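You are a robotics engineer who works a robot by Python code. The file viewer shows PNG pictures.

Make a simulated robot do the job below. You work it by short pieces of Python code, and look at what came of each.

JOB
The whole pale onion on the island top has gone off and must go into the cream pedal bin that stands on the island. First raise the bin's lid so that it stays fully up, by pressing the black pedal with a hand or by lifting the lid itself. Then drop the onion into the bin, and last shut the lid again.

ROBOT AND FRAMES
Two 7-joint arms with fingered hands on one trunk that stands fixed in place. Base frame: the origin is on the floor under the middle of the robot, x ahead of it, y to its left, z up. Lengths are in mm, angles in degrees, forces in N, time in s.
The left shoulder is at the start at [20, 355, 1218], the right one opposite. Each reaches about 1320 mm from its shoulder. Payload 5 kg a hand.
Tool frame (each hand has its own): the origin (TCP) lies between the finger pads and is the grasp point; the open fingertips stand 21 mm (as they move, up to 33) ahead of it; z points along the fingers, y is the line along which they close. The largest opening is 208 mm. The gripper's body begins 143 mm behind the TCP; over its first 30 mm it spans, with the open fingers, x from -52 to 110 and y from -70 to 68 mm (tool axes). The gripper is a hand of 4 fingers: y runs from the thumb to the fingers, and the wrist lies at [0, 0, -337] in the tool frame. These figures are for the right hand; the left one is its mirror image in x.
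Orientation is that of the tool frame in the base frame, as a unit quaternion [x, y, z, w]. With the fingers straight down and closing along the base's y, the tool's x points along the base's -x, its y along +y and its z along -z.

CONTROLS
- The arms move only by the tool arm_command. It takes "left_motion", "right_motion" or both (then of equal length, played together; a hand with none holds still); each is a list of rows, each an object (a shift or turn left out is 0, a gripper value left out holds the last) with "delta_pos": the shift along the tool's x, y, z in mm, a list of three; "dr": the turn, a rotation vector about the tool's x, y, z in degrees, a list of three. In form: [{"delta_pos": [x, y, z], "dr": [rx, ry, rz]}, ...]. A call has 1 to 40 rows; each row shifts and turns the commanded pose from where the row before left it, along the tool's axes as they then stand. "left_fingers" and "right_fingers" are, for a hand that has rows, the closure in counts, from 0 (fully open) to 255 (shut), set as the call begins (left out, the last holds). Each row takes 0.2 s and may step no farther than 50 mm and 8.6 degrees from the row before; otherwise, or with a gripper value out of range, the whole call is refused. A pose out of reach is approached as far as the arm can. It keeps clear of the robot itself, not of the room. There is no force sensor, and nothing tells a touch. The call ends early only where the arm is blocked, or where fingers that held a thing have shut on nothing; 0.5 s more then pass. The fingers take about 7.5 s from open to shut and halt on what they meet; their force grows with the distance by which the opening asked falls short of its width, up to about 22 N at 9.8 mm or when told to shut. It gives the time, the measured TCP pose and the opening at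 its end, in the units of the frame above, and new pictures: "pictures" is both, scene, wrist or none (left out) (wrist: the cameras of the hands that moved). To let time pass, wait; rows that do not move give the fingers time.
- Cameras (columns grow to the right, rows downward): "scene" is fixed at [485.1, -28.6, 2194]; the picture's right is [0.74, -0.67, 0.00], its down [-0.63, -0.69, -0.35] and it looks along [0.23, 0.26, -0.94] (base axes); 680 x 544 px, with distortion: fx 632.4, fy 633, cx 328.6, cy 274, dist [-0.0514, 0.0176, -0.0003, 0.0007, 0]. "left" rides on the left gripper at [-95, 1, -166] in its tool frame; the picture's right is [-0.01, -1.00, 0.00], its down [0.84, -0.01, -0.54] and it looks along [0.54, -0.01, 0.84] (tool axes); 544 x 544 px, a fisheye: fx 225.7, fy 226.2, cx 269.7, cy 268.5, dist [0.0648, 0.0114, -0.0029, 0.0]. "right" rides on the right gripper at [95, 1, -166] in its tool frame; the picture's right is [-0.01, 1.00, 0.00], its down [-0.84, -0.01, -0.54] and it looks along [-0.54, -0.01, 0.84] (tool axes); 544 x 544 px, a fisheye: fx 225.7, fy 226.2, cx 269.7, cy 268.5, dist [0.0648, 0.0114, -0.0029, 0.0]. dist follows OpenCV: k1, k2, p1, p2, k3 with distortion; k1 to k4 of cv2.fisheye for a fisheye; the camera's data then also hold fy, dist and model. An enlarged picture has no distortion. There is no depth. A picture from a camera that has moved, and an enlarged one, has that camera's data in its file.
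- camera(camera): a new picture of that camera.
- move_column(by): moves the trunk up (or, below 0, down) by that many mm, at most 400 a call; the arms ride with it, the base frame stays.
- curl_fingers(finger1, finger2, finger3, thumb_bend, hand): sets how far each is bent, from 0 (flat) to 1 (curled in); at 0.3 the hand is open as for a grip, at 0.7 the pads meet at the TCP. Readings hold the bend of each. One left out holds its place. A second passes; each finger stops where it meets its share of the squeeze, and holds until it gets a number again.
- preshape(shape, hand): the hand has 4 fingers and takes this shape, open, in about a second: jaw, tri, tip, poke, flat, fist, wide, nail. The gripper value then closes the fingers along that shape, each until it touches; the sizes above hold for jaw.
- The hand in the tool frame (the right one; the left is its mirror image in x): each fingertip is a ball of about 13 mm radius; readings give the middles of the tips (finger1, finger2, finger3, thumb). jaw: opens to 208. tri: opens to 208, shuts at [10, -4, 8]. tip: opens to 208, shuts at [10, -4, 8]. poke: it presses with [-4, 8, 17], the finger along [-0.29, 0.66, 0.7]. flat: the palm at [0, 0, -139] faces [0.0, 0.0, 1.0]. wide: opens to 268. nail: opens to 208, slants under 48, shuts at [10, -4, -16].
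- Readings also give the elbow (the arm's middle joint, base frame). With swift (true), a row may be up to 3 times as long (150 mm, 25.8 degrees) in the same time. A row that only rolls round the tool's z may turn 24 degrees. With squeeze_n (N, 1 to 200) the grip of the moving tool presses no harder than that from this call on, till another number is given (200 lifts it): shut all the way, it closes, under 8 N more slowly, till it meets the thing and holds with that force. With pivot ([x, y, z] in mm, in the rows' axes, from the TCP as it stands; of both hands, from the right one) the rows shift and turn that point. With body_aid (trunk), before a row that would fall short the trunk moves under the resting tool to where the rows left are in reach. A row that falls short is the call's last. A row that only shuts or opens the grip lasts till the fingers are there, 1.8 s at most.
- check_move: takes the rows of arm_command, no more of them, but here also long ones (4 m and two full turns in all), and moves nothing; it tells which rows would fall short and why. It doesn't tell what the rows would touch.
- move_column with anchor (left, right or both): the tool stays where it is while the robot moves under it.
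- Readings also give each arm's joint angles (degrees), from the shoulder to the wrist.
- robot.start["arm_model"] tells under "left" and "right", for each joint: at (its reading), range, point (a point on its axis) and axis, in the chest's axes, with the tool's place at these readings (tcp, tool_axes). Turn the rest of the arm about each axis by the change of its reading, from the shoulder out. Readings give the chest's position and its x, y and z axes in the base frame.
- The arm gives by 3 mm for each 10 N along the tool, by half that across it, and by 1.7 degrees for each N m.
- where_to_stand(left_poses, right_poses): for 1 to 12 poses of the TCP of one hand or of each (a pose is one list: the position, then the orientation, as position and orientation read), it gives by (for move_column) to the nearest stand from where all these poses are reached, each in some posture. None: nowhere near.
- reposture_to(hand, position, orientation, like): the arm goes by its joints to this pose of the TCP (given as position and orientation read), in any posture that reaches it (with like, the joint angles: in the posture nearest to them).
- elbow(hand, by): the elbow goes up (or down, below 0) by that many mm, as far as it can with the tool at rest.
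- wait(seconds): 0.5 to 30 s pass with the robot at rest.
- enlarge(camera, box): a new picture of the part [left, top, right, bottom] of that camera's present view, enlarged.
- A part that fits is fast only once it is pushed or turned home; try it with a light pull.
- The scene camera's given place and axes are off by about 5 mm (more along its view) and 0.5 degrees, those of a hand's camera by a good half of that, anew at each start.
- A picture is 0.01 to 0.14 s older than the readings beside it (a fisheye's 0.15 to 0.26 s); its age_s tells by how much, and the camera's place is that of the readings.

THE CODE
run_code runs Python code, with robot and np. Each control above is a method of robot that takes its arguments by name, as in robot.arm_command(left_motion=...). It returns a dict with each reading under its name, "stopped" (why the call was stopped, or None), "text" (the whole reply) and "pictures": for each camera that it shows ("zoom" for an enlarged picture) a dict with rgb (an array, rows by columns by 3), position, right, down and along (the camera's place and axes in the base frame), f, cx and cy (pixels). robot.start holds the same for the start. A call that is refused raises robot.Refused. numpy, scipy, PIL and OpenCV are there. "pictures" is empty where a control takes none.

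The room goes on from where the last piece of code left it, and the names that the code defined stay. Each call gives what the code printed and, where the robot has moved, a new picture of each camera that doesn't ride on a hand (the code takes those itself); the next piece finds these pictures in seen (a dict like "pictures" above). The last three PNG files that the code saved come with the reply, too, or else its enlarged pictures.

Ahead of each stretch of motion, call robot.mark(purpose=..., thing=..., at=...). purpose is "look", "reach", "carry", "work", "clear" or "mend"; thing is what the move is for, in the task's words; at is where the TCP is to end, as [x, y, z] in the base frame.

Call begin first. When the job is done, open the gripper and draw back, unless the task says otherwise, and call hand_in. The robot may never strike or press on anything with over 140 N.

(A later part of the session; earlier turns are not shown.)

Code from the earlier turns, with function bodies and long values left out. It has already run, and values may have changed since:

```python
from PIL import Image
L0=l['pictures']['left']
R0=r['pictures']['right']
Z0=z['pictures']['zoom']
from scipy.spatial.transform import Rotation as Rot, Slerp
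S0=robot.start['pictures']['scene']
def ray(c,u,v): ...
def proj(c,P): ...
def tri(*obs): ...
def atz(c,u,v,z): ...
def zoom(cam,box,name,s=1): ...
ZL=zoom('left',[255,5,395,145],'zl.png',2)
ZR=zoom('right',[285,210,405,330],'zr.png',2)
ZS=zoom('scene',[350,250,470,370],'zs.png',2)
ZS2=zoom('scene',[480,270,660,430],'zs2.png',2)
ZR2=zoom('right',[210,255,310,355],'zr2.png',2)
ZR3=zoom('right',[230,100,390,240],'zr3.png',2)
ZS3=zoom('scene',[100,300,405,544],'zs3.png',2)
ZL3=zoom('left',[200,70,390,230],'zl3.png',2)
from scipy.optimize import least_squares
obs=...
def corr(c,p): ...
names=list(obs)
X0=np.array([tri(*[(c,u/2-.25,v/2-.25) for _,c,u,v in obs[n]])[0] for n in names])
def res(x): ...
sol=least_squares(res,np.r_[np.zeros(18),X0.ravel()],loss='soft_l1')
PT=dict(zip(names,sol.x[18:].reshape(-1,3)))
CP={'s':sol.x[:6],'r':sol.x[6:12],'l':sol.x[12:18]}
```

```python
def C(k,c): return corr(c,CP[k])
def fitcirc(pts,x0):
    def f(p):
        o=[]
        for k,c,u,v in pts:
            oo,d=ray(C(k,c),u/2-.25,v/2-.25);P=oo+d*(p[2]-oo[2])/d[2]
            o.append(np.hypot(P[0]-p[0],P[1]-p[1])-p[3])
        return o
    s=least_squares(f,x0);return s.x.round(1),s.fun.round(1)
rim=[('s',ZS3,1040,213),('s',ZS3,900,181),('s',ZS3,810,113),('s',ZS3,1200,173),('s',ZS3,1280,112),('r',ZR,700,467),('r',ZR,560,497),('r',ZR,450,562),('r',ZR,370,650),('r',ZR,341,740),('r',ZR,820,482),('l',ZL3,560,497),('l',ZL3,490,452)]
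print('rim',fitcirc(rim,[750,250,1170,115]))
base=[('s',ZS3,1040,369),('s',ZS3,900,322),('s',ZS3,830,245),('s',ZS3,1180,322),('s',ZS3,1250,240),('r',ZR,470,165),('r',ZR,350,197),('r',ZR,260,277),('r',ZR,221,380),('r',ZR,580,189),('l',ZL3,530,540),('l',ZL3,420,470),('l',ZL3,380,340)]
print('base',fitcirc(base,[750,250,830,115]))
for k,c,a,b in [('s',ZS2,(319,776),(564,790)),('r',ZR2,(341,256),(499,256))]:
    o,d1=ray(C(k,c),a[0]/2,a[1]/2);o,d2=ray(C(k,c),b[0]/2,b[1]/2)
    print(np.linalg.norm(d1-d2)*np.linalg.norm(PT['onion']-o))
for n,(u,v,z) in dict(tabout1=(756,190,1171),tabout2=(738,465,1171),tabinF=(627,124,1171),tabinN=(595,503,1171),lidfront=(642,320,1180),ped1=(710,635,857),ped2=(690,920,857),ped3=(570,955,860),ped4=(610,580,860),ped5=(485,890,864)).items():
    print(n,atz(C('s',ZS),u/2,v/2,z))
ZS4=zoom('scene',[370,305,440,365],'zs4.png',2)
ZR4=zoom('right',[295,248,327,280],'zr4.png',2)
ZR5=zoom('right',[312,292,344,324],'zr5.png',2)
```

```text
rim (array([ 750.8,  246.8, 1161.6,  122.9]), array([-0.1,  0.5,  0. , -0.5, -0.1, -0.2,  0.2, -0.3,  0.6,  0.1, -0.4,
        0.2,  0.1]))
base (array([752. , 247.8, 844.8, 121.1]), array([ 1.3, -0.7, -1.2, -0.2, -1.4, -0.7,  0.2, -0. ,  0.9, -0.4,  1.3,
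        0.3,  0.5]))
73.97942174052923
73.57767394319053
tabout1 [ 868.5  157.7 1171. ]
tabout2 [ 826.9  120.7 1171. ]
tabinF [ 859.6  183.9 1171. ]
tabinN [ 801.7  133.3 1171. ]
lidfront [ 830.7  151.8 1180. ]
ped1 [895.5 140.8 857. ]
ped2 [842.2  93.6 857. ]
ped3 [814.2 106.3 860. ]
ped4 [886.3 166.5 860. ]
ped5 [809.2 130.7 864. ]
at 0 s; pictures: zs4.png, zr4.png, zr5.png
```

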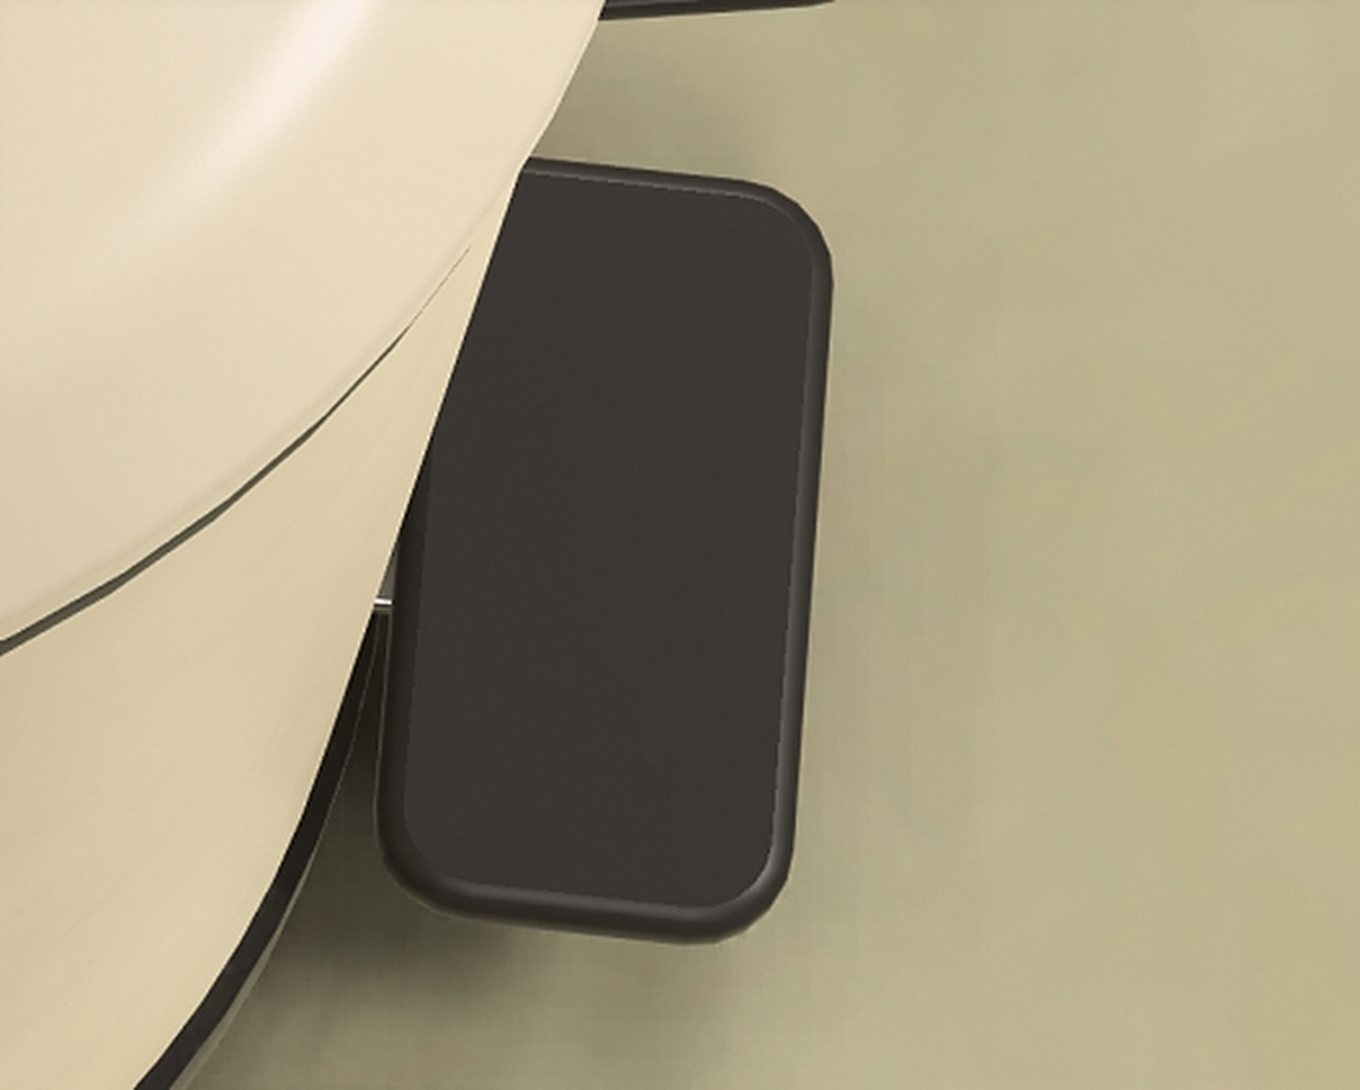

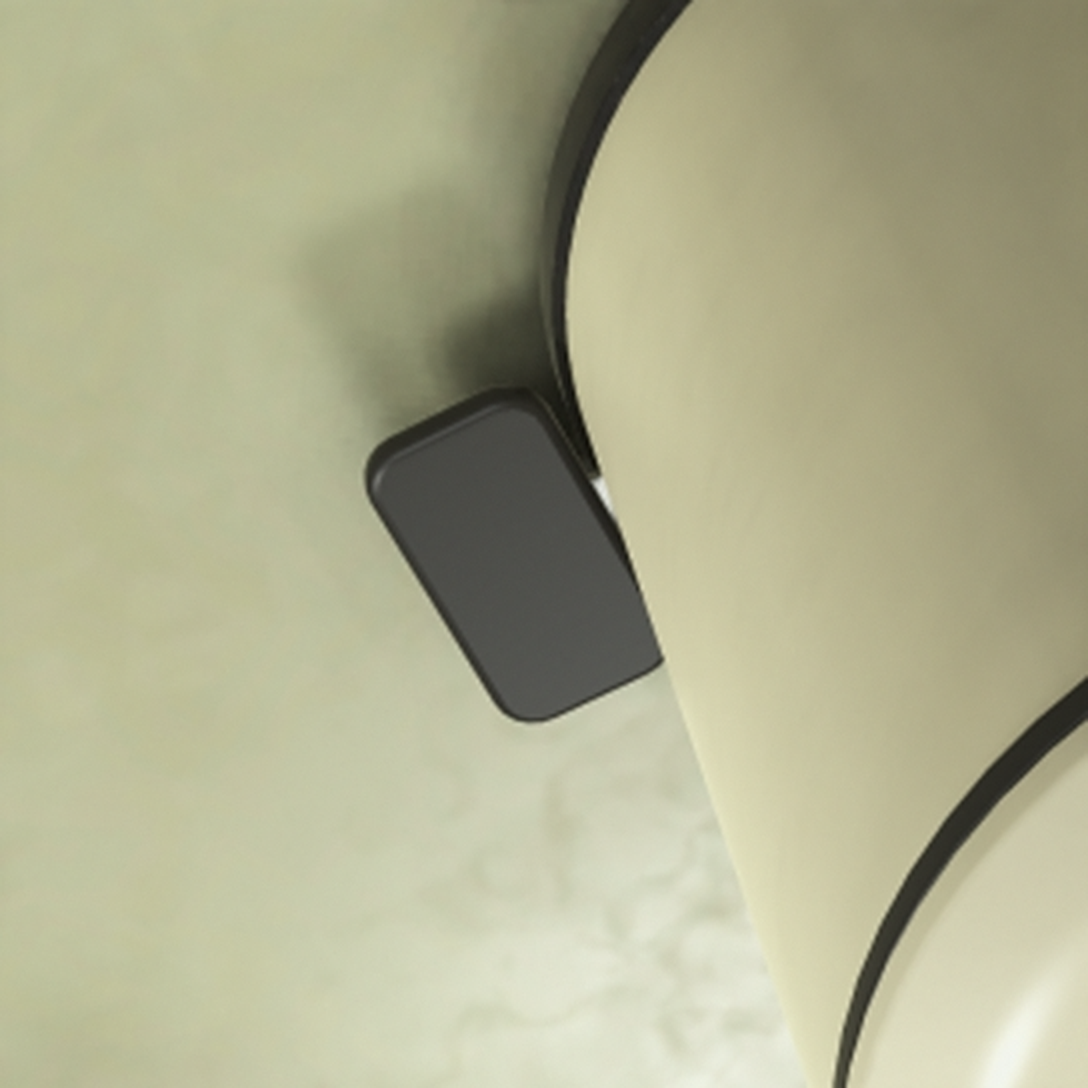

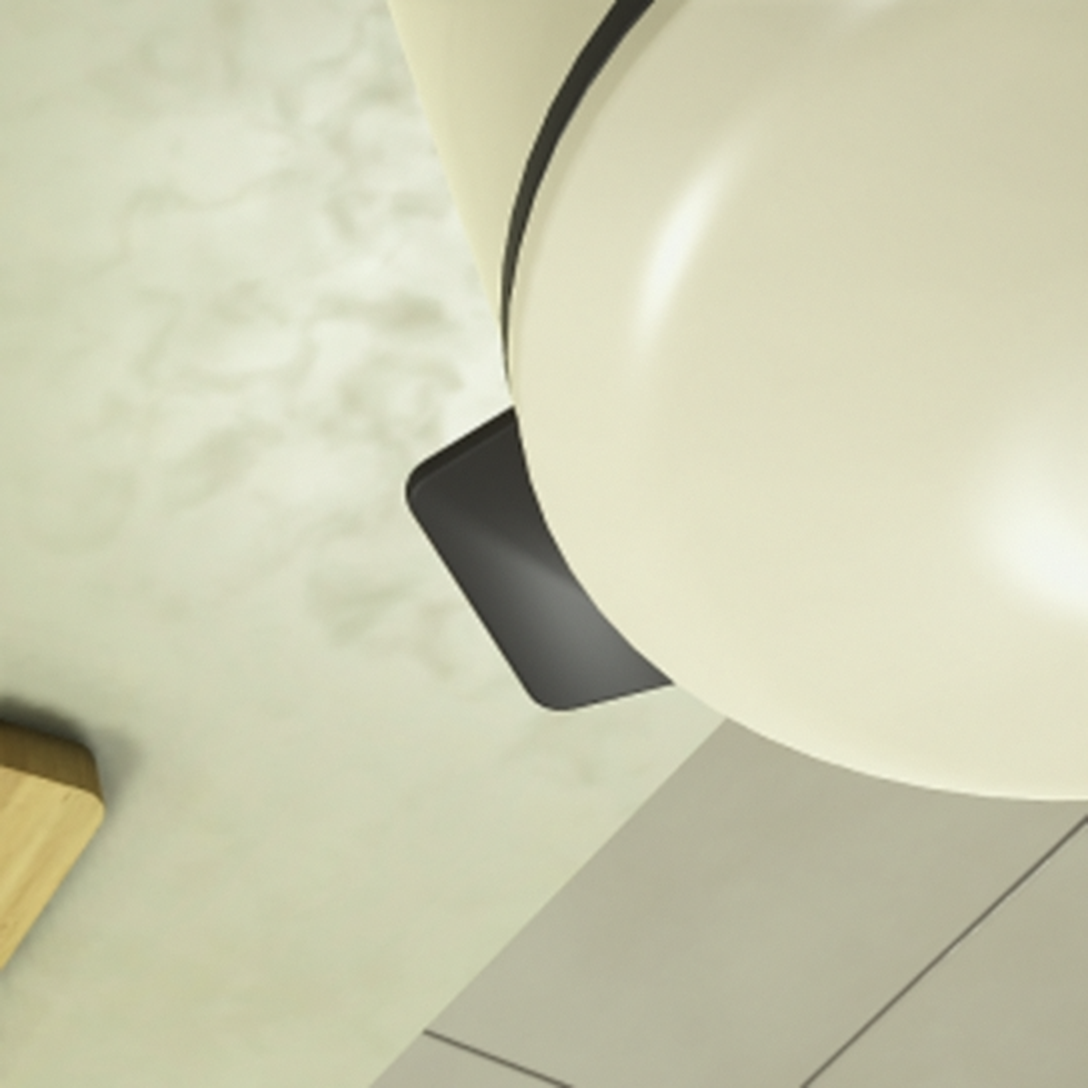

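```python
BC=np.array([751,247.,0]); az=np.radians(-48.5)
F=np.array([np.cos(az),np.sin(az),0]); T=np.array([-F[1],F[0],0]); UP=np.array([0,0,1.])
for n,a,b in [('outF',(797,218),(515,715)),('outN',(752,888),(379,483)),('inN',(422,860),(517,407))]:
    P,e=tri((C('s',ZS4),a[0]/2-.25,a[1]/2-.25),(C('r',ZR4),b[0]/2-.25,b[1]/2-.25));print(n,P,e,(P-BC)@F,(P-BC)@T)
robot.mark(purpose='reach',thing='black pedal',at=[856,128,885])
st=robot.preshape(shape='poke',hand='right')
print(st['text'])
r=robot.camera(camera='right')['pictures']['right'];Image.fromarray(r['rgb']).resize((1088,1088),Image.LANCZOS).save('r1.png')
zz=zoom('left',[440,270,544,400],'zl.png',2)
```

```text
outF [897.3 147.5 858.7] [1.1, 1.1] 171.46240727246806 43.64152715396509
outN [832.5  92.1 865.7] [0.0, 0.0] 170.01677507979903 -41.599954224314075
inN [806.4 120.7 863.6] [0.2, 0.2] 131.3022582068028 -42.196765157936944
time: 1.6
left_position: [474.3, 317.6, 1570.7]
left_orientation: [-0.095, 0.995, -0.001, 0.001]
left_opening: 207.4
left_shape: jaw
left_bend: [0.3, 0.3, 0.3, 0.3]
left_fingertips: [[-29.0, 116.7, 7.9], [29.0, 117.2, 8.0], [28.7, -117.0, 7.7], [-28.9, -116.8, 8.1]]
left_joint angles: [169.0, 25.4, -131.0, 74.2, -27.7, 115.2, -42.4]
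left_elbow: [132.0, 549.4, 1676.1]
right_position: [448.7, -129.5, 1567.7]
right_orientation: [-0.095, 0.995, 0.001, 0.0]
right_opening: 0.0
right_shape: poke
right_bend: [0.8, 0.8, 0.8, 0.3]
right_fingertips: [[29.1, 16.9, -47.9], [-28.6, 14.2, -50.1], [-28.4, -14.9, -48.9], [0.8, -1.9, 7.2]]
right_joint angles: [157.9, 17.0, -107.2, 71.2, -29.1, 115.2, 137.4]
right_elbow: [216.7, -466.4, 1676.4]
trunk travel left (down, up): [-596.0, 25.0]
chest position: [0.8, -0.8, 1218.8]
chest axes: [[1.0, 0.0, -0.0002], [0.0, 1.0, 0.0], [0.0002, 0.0, 1.0]]
at 2 s; pictures: scene, r1.png, zl.png
```

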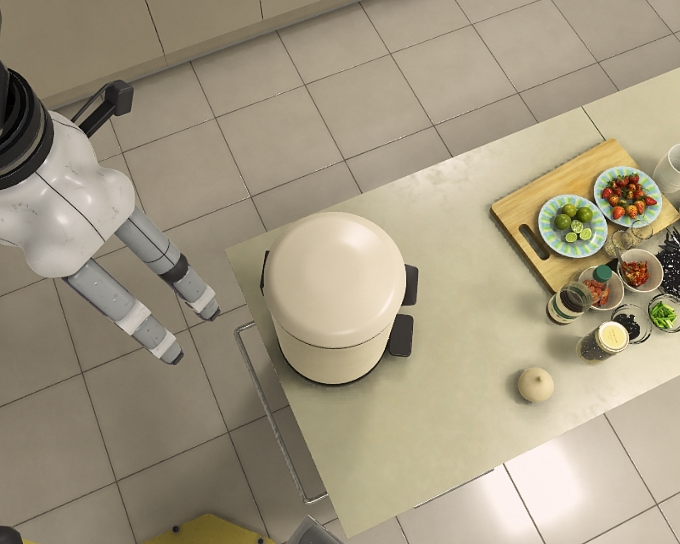

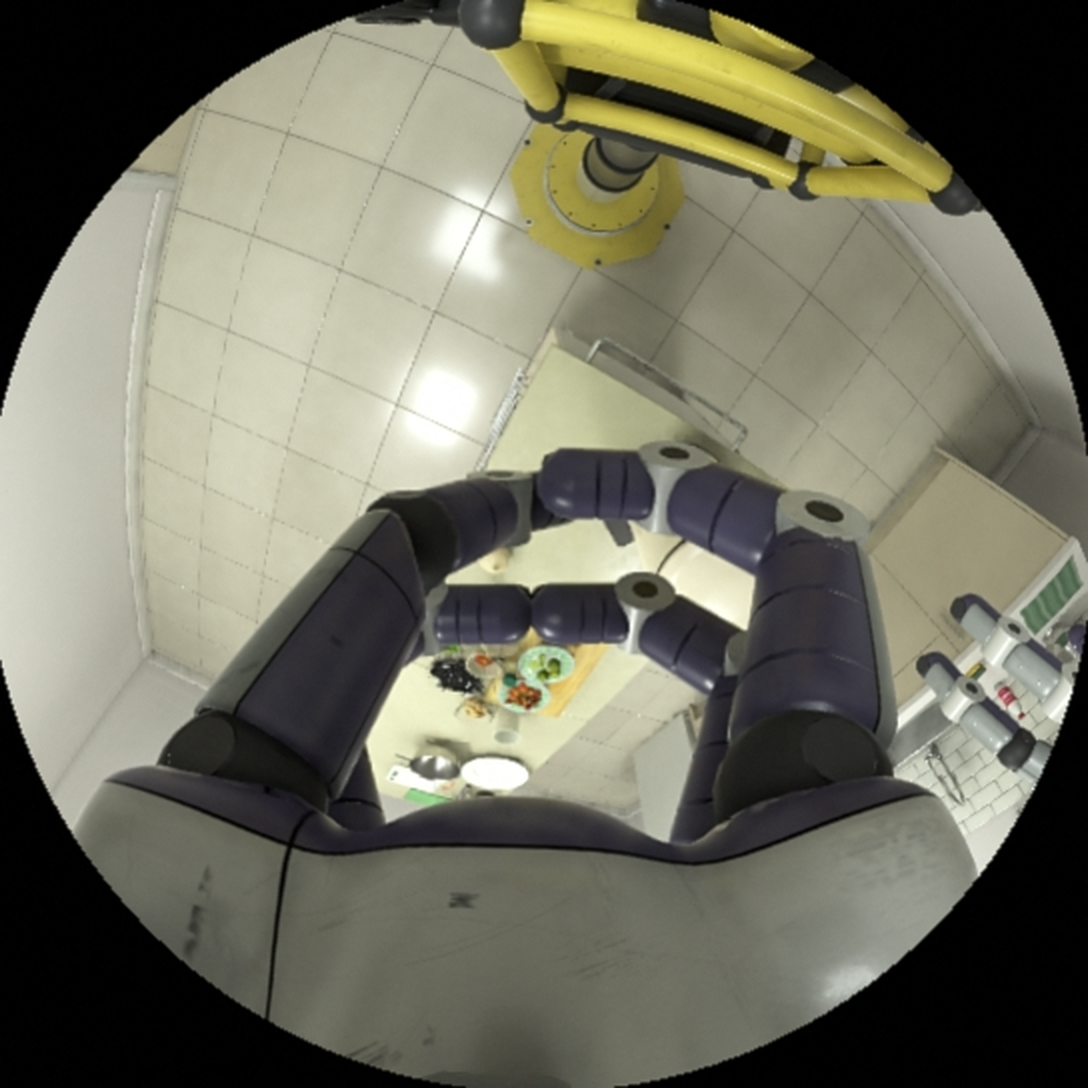

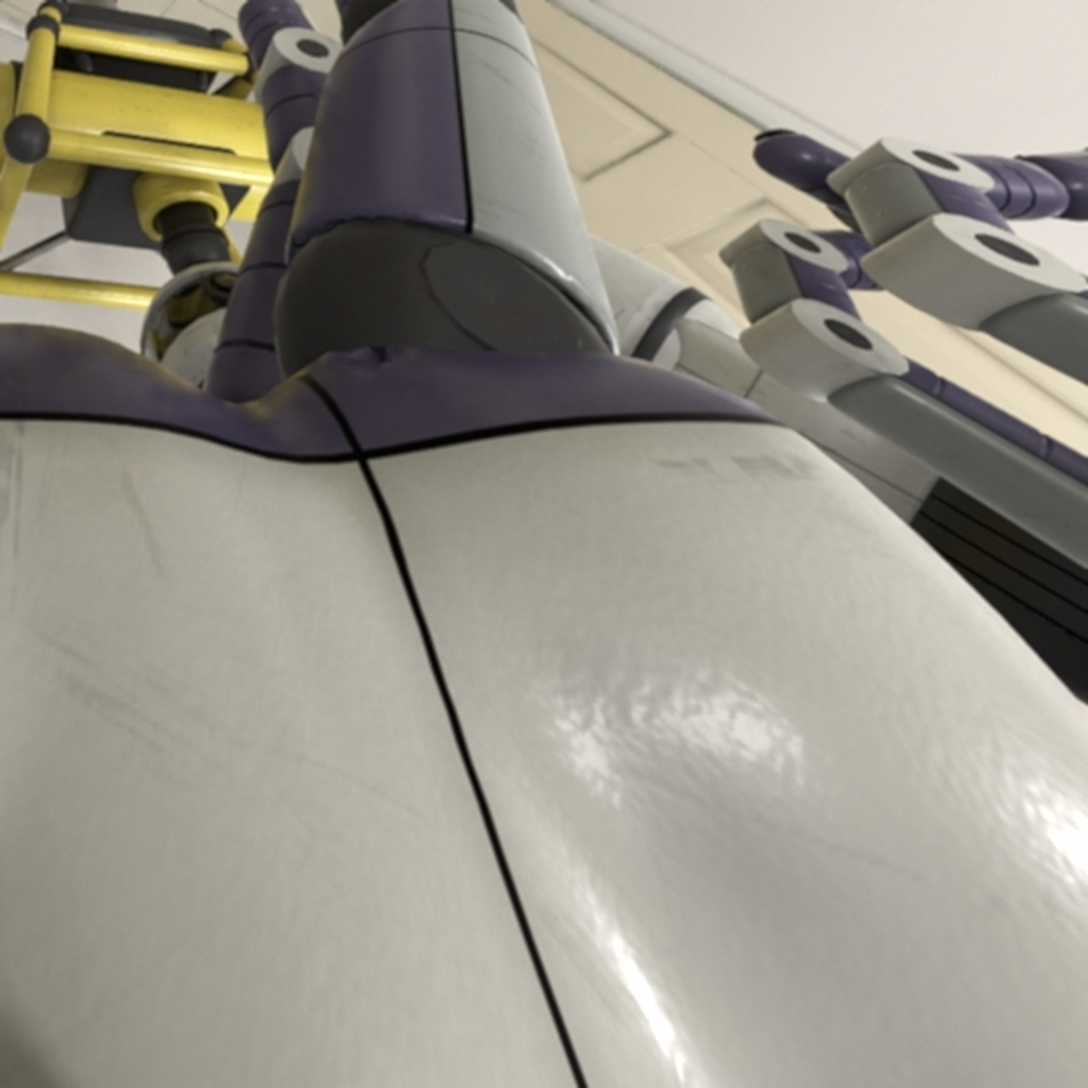

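```python
def unit(v): v=np.array(v,float);return v/np.linalg.norm(v)
def frame(z,x):
    z=unit(z);x=unit(np.array(x,float)-z*np.dot(x,z));return Rot.from_matrix(np.stack([x,np.cross(z,x),z],1))
def pose(st,h): return np.array(st[h+'_position'],float),Rot.from_quat(st[h+'_orientation'])
def rows_from(p0,R0_,poses):
    out=[];p,R=p0,R0_
    for q,Q in poses:
        out.append({'delta_pos':[float(a) for a in R.inv().apply(q-p)],'dr':[float(a) for a in np.degrees((R.inv()*Q).as_rotvec())]});p,R=q,Q
    return out
def bez(P,s):
    P=[np.array(p,float) for p in P]
    while len(P)>1: P=[a*(1-s)+b*s for a,b in zip(P,P[1:])]
    return P[0]
def sm(s,a=0,b=1): s=np.clip((s-a)/(b-a),0,1);return s*s*(3-2*s)
def retime(fn,vp=44,vr=7.6,ramp=3):
    ss=np.linspace(0,1,401);ps=[fn(s) for s in ss]
    c=np.r_[0,np.cumsum([max(np.linalg.norm(b[0]-a[0])/vp,np.degrees((a[1].inv()*b[1]).magnitude())/vr)+1e-9 for a,b in zip(ps,ps[1:])])]
    n=1
    while True:
        w=np.array([min(1,(i+1)/(ramp+.5),(n-i)/(ramp+.5)) for i in range(n)])
        if w.sum()>=c[-1]: break
        n+=1
    return [fn(float(np.interp(a,c,ss))) for a in np.cumsum(w)/w.sum()*c[-1]]
def curve(P,Ra,Rb,ra=0,rb=1,**k):
    rv=(Ra.inv()*Rb).as_rotvec()
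    return retime(lambda s:(bez(P,s),Ra*Rot.from_rotvec(rv*(0.5*sm(s,ra,rb)+0.5*np.clip((s-ra)/(rb-ra),0,1)))),**k)
def handpts(ymax=108,zk=-45,sg=1):
    pts=[[x,y,z] for x in(-50,0,50) for y in(-ymax,-50,0,50,ymax) for z in(zk,-100)]
    pts+=[[x,y,z] for x in(-56,0,56) for y in(-80,0,80) for z in(-150,-220)]
    pts+=[[70*np.cos(a),70*np.sin(a),z] for a in np.arange(0,6.28,.5) for z in(-280,-337,-400)]
    pts+=[[sg*120,y,z] for y in(-20,20) for z in(-150,-200)]
    return np.array(pts,float)
def binclear(p,R,H):
    W=p+R.apply(H);r=np.hypot(*(W[:,:2]-BC[:2]).T)-125;h=W[:,2]-1215
    d=np.where((r>0)&(h>0),np.hypot(r,h),np.maximum(r,h)).min()
    tab=min(np.linalg.norm(W-(BC+146*F+t*T+1171*UP),axis=1).min() for t in(-35,0,35))
    return round(d),round(tab)
Rp=frame(-UP-np.tan(np.radians(19))*F+np.tan(np.radians(16))*T,F)
tipT=np.array([0.8,-1.9,7.2])
tipW=BC+156*F+(863+13+14)*UP
Pp=tipW-Rp.apply(tipT);print(Pp)
p0,R0r=pose(st,'right')
path=curve([p0,[700,-150,1400],Pp+130*F+[0,0,230],Pp+8*F+[0,0,90],Pp],R0r,Rp,0,0.75)
print(len(path),[binclear(p,R,handpts()) for p,R in path])
rows=rows_from(p0,R0r,path)
ck=robot.check_move(right_motion=rows+rows_from(Pp,Rp,[(Pp-50*UP,Rp)]));print(ck)
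```

```text
[852.53373305 126.53273607 896.28845372]
24 [(463, 565), (445, 544), (419, 514), (388, 480), (356, 445), (325, 411), (293, 374), (261, 338), (230, 301), (199, 263), (171, 227), (145, 193), (124, 160), (105, 128), (91, 98), (84, 71), (74, 52), (63, 51), (51, 48), (35, 45), (21, 39), (9, 37), (3, 38), (1, 45)]
{'stopped': None, 'text': 'every row is in reach\nright fingertips at the last pose, as now bent (base frame): [[862.0, 77.0, 876.0], [823.0, 115.0, 895.0], [844.0, 135.0, 903.0], [855.0, 130.0, 839.0]]', 'every row is in reach': '', 'right fingertips at the last pose, as now bent (base frame)': [[862.0, 77.0, 876.0], [823.0, 115.0, 895.0], [844.0, 135.0, 903.0], [855.0, 130.0, 839.0]], 'pictures': {}}
at 2 s; pictures: scene
```

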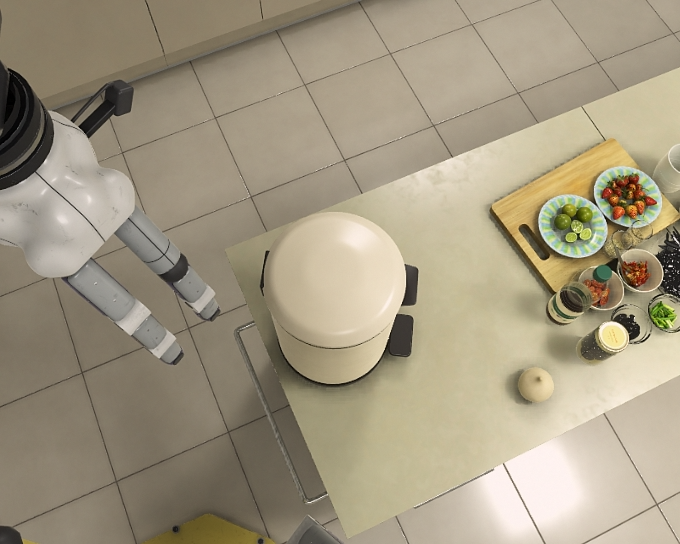

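```python
def show(st,h='right'):
    print('t',st['time'],'stopped',st['stopped'])
    for k in('position','orientation','opening','bend','fingertips','joint angles','elbow'): print(' ',k,st[h+'_'+k])
    print('  chest',st['chest position'])
def save(c,n,s=2): im=Image.fromarray(c['rgb']);im.resize((im.width*s,im.height*s),Image.LANCZOS).save(n)
Rp=frame(-UP-np.tan(np.radians(25))*F+np.tan(np.radians(16))*T,F)
tipW=BC+158*F+(863+13+20)*UP
Pp=tipW-Rp.apply(tipT);print(Pp)
path=curve([p0,[700,-130,1400],Pp+120*F+[0,0,230],Pp+10*F+[0,0,90],Pp],R0r,Rp,0,0.75)
print(len(path),[binclear(p,R,handpts()) for p,R in path])
rows=rows_from(p0,R0r,path)
ck=robot.check_move(right_motion=rows+rows_from(Pp,Rp,[(Pp-55*UP,Rp)]));print(ck['text'])
if 'every row is in reach' in ck['text']:
    robot.mark(purpose='reach',thing='black pedal',at=[float(a) for a in Pp])
    st=robot.arm_command(right_motion=rows,pictures='wrist');show(st)
    cmdR=(Pp,Rp)
    save(st['pictures']['right'],'r1.png')
    zz=zoom('scene',[330,240,500,400],'zs.png',2)
    zl=zoom('left',[330,20,440,110],'zl.png',2)
```

```text
[854.36989267 124.53608863 902.10646776]
24 [(463, 564), (445, 544), (418, 514), (386, 479), (355, 445), (324, 410), (293, 373), (261, 337), (230, 298), (200, 261), (173, 226), (148, 193), (126, 161), (106, 131), (91, 101), (84, 75), (75, 54), (67, 48), (57, 58), (42, 51), (29, 50), (18, 62), (12, 60), (10, 63)]
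every row is in reach
right fingertips at the last pose, as now bent (base frame): [[867.0, 72.0, 872.0], [828.0, 108.0, 896.0], [850.0, 128.0, 905.0], [857.0, 128.0, 839.0]]
t 6.9 stopped None
  position [855.6, 123.4, 901.4]
  orientation [0.895, -0.371, -0.133, -0.208]
  opening 0.0
  bend [0.81, 0.8, 0.8, 0.31]
  fingertips [[29.3, 18.1, -52.6], [-29.1, 17.7, -53.5], [-28.4, -17.8, -52.7], [-0.1, 0.0, 8.1]]
  joint angles [90.9, 3.2, -95.3, 49.4, -61.8, 70.6, -3.8]
  elbow [534.8, -348.1, 1222.1]
  chest [0.7, -0.8, 1219.2]
at 7 s; pictures: scene, r1.png, zs.png, zl.png
```

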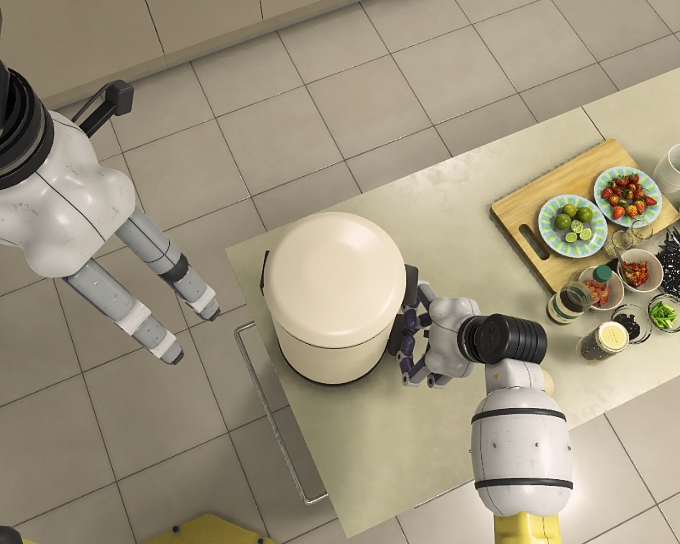

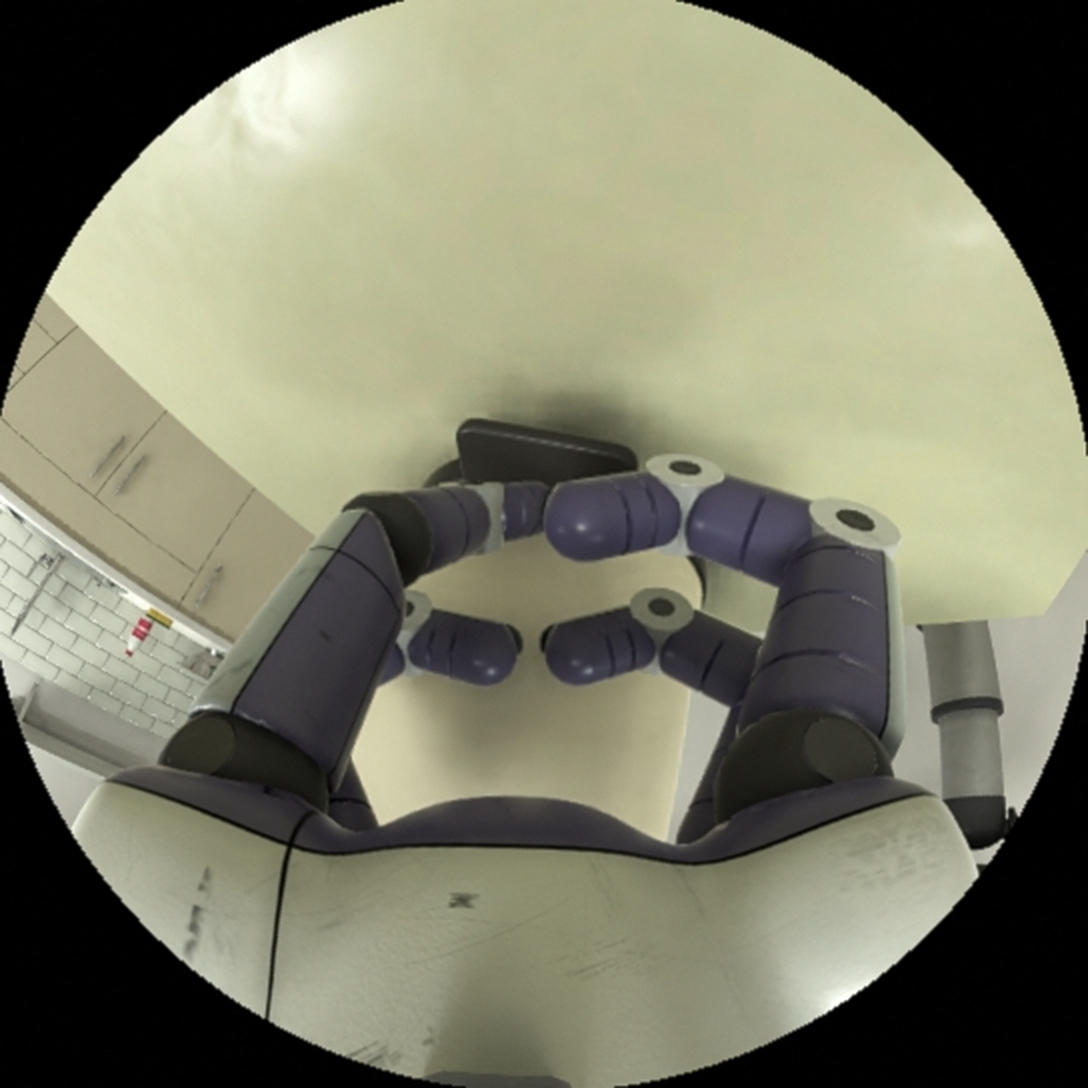

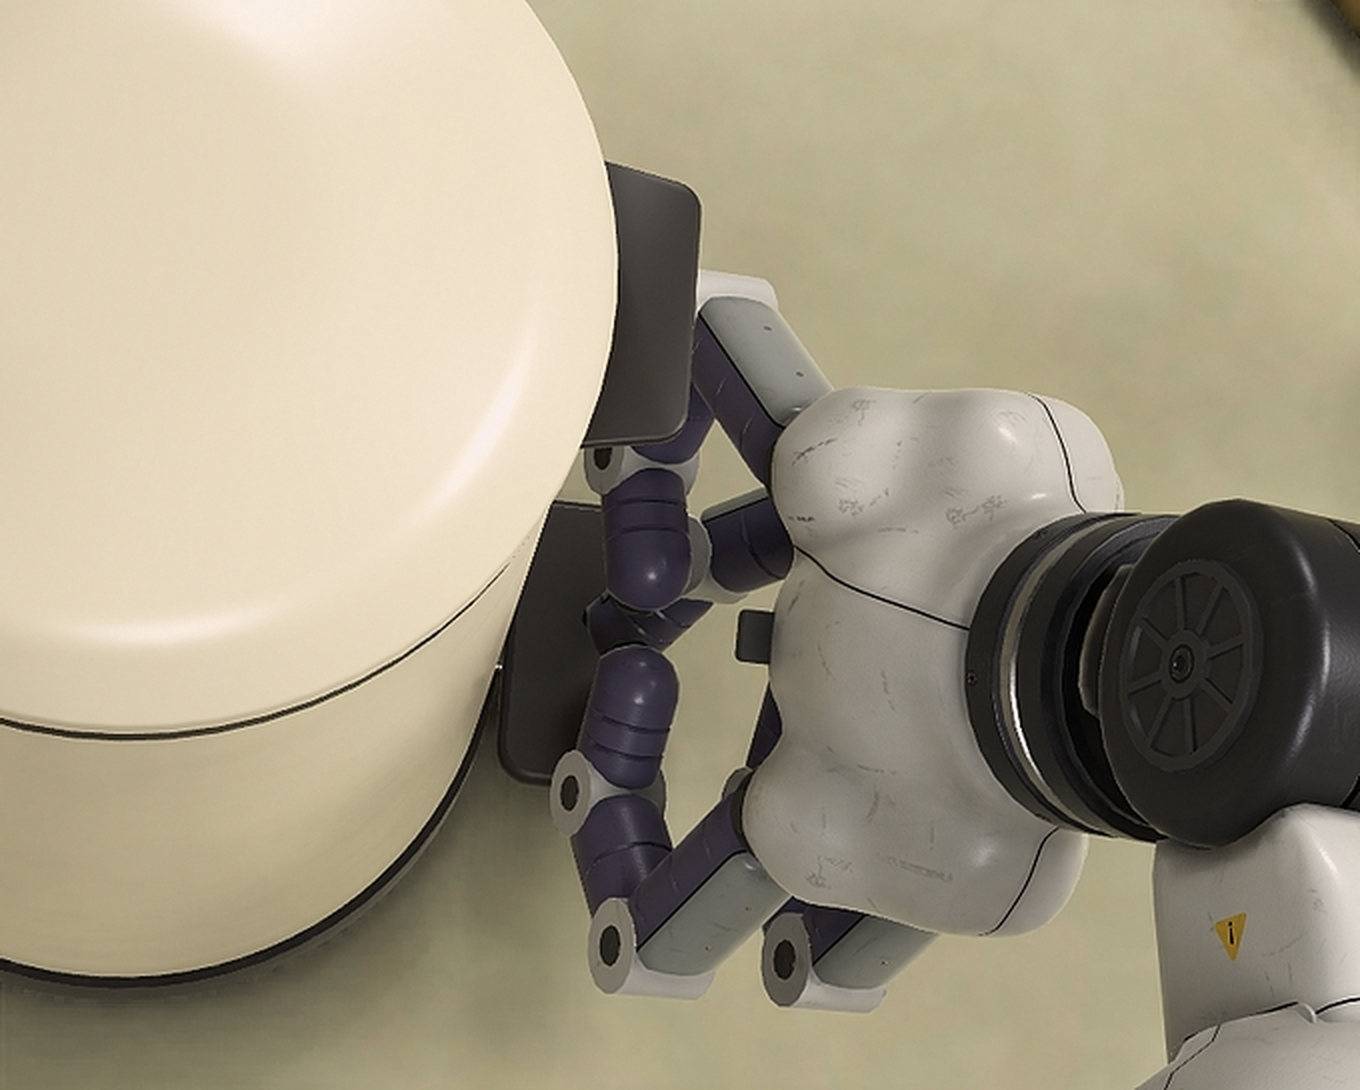

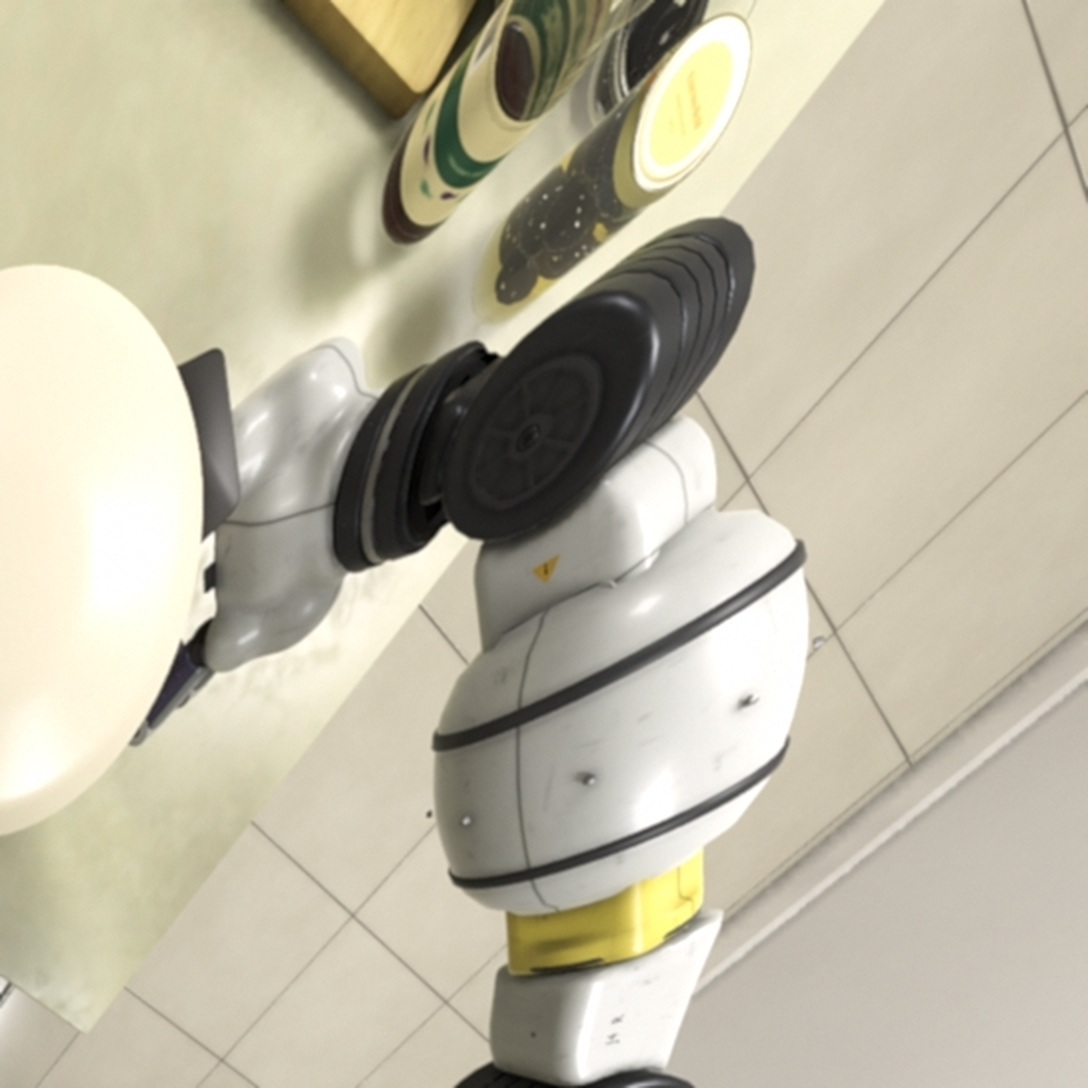

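```python
# hand-camera corrections, expressed in the camera's own axes
def loc(c0,p):
    M=np.stack([c0['right'],c0['down'],c0['along']],1);return np.r_[M.T@p[:3],M.T@p[3:]]
LP={'r':loc(R0,CP['r']),'l':loc(L0,CP['l']),'s':loc(S0,CP['s'])}
def C(k,c):
    M=np.stack([c['right'],c['down'],c['along']],1);return corr(c,np.r_[M@LP[k][:3],M@LP[k][3:]])
ZR6=zoom('right',[215,175,335,295],'zr.png',2)
from PIL import ImageDraw
def over(k,c,pts,n,s=2):
    im=Image.fromarray(c['rgb']);im=im.resize((im.width*s,im.height*s),Image.LANCZOS);d=ImageDraw.Draw(im)
    for u,v in proj(C(k,c),pts): u=(u+.5)*s;v=(v+.5)*s;d.ellipse([u-2.5,v-2.5,u+2.5,v+2.5],fill='red')
    im.save(n)
over('r',ZR6,[BC+r*F+t*T+863*UP for r in(150,171) for t in(-42,0,43)],'zr.png')
```

```text
at 7 s; pictures: zr.png
```

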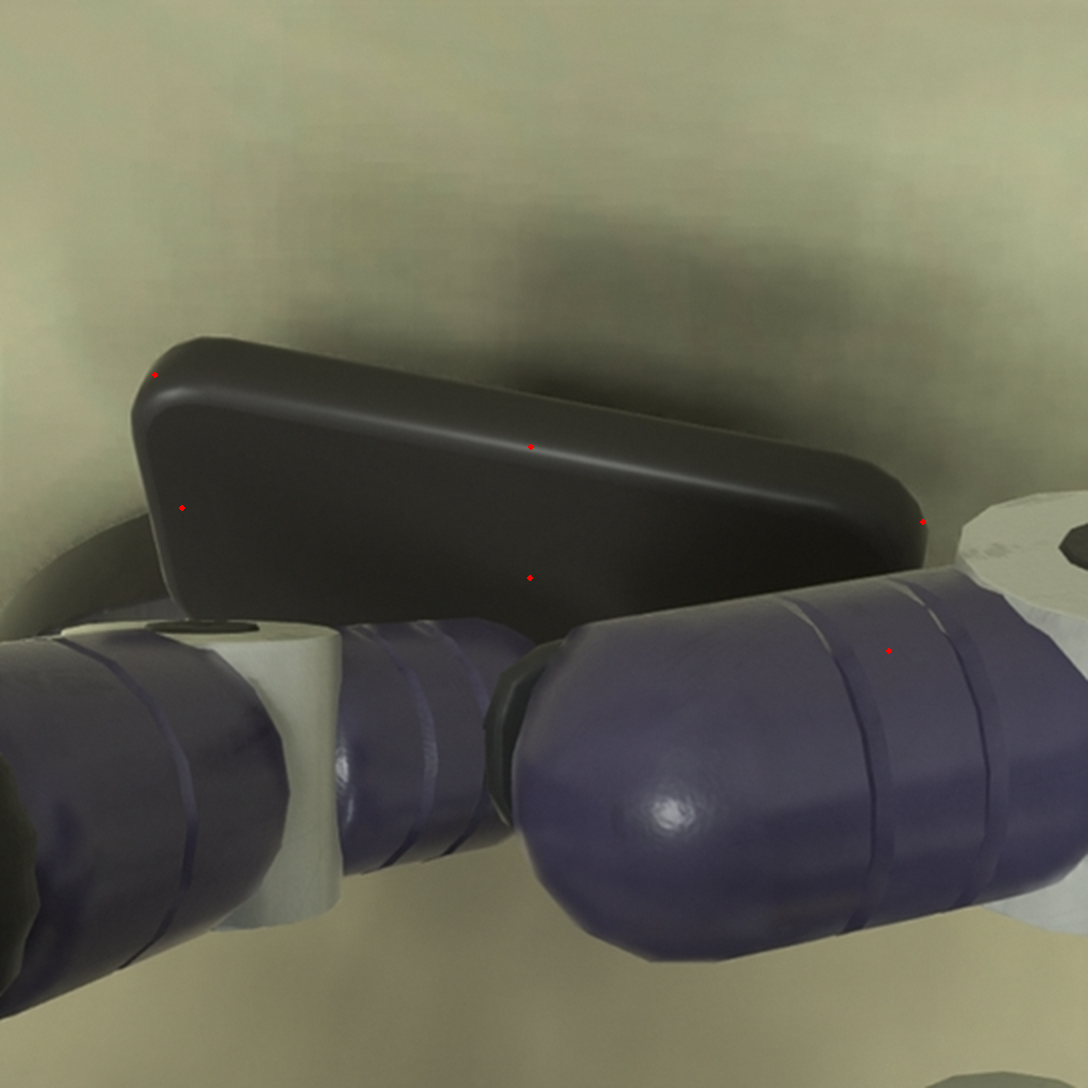

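```python
def tipw(st,h='right'):
    p,R=pose(st,h);return p+R.apply(st[h+'_fingertips'])
def binc(P): P=np.atleast_2d(P)-BC;return np.stack([P@F,P@T,P[:,2]],1).round(1)
print(binc(tipw(st)))
dz=[7,14,19,22,25,28,31,34,37,40]
path=[(Pp-d*UP-3*F*min(1,d/19),Rp) for d in dz]
robot.mark(purpose='work',thing='black pedal',at=[float(a) for a in path[-1][0]])
st=robot.arm_command(right_motion=rows_from(*cmdR,path),pictures='wrist');cmdR=path[-1];show(st);print(cmdR[0],binc(tipw(st)))
save(st['pictures']['right'],'r1.png')
save(robot.camera(camera='left')['pictures']['left'],'l1.png')
```

```text
[[210.1 -30.8 931.1]
 [157.2 -37.2 955. ]
 [157.5  -2.8 963.7]
 [158.5  -1.5 894.3]]
t 9.4 stopped None
  position [854.7, 125.4, 867.3]
  orientation [0.895, -0.371, -0.133, -0.21]
  opening 0.0
  bend [0.81, 0.8, 0.8, 0.3]
  fingertips [[29.3, 18.1, -52.6], [-29.1, 17.7, -53.5], [-28.4, -17.8, -52.7], [-0.2, 0.7, 8.3]]
  joint angles [88.7, 3.2, -95.6, 49.4, -62.7, 68.7, -4.5]
  elbow [531.7, -345.5, 1206.0]
  chest [0.4, -0.9, 1219.1]
[852.38203253 126.78295579 862.10646776] [[208.1 -30.3 896.9]
 [155.2 -36.7 920.7]
 [155.5  -2.3 929.6]
 [156.2  -1.5 859.9]]
at 10 s; pictures: scene, r1.png, l1.png
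```

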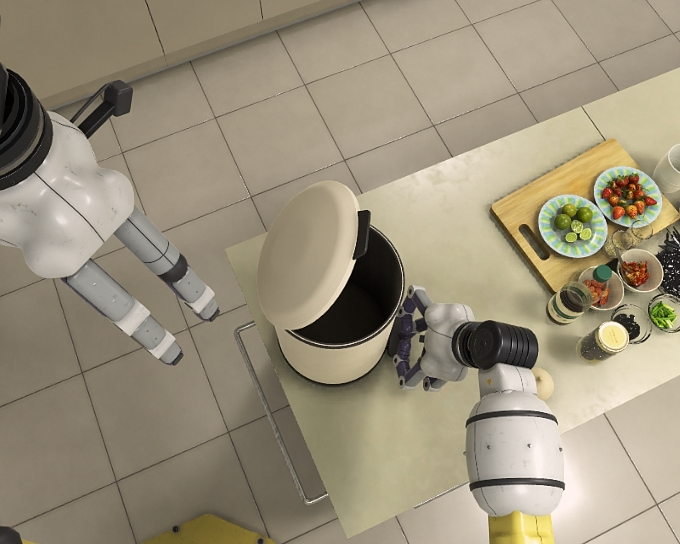

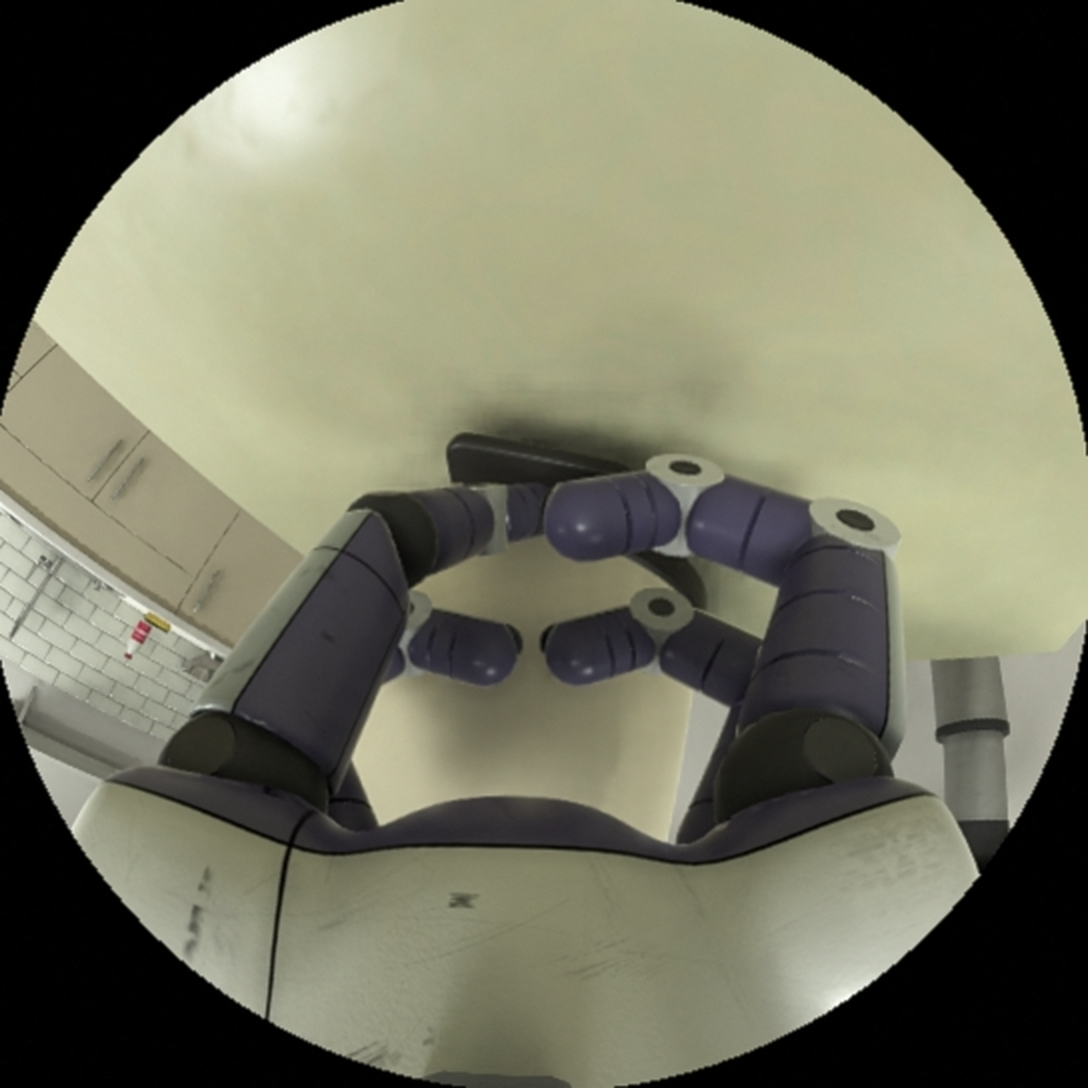

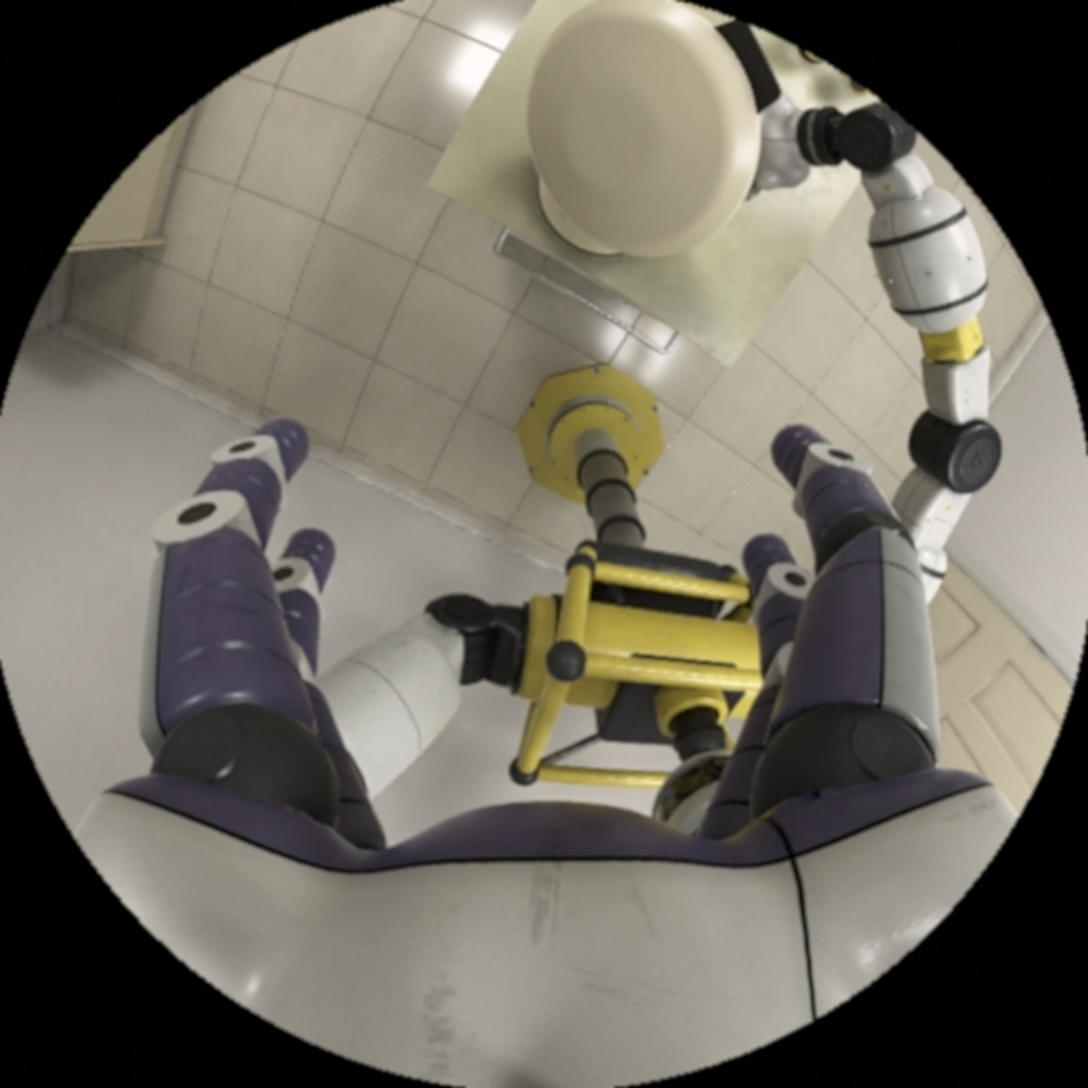

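```python
HG=BC-120*F+1170*UP
def lidpt(th,r,t=0,h=0):
    a=np.radians(th);return HG+r*(np.cos(a)*F+np.sin(a)*UP)+h*(-np.sin(a)*F+np.cos(a)*UP)+t*T
for th in range(40,111,5): print(th,proj(C('s',S0),[lidpt(th,264,32),lidpt(th,264,-32)]).round(0).tolist())
ZS5=zoom('scene',[220,160,440,390],'zs.png',2)
ZL5=zoom('left',[330,5,400,75],'zl.png',2)
```

```text
40 [[392.0, 224.0], [389.0, 263.0]]
45 [[383.0, 218.0], [379.0, 258.0]]
50 [[372.0, 212.0], [368.0, 252.0]]
55 [[360.0, 206.0], [355.0, 247.0]]
60 [[346.0, 200.0], [341.0, 242.0]]
65 [[332.0, 195.0], [327.0, 237.0]]
70 [[317.0, 191.0], [311.0, 233.0]]
75 [[301.0, 187.0], [294.0, 229.0]]
80 [[284.0, 183.0], [278.0, 226.0]]
85 [[268.0, 181.0], [260.0, 223.0]]
90 [[251.0, 179.0], [243.0, 221.0]]
95 [[234.0, 177.0], [226.0, 219.0]]
100 [[218.0, 177.0], [210.0, 218.0]]
105 [[203.0, 177.0], [194.0, 218.0]]
110 [[188.0, 178.0], [179.0, 219.0]]
at 10 s; pictures: zs.png, zl.png
```

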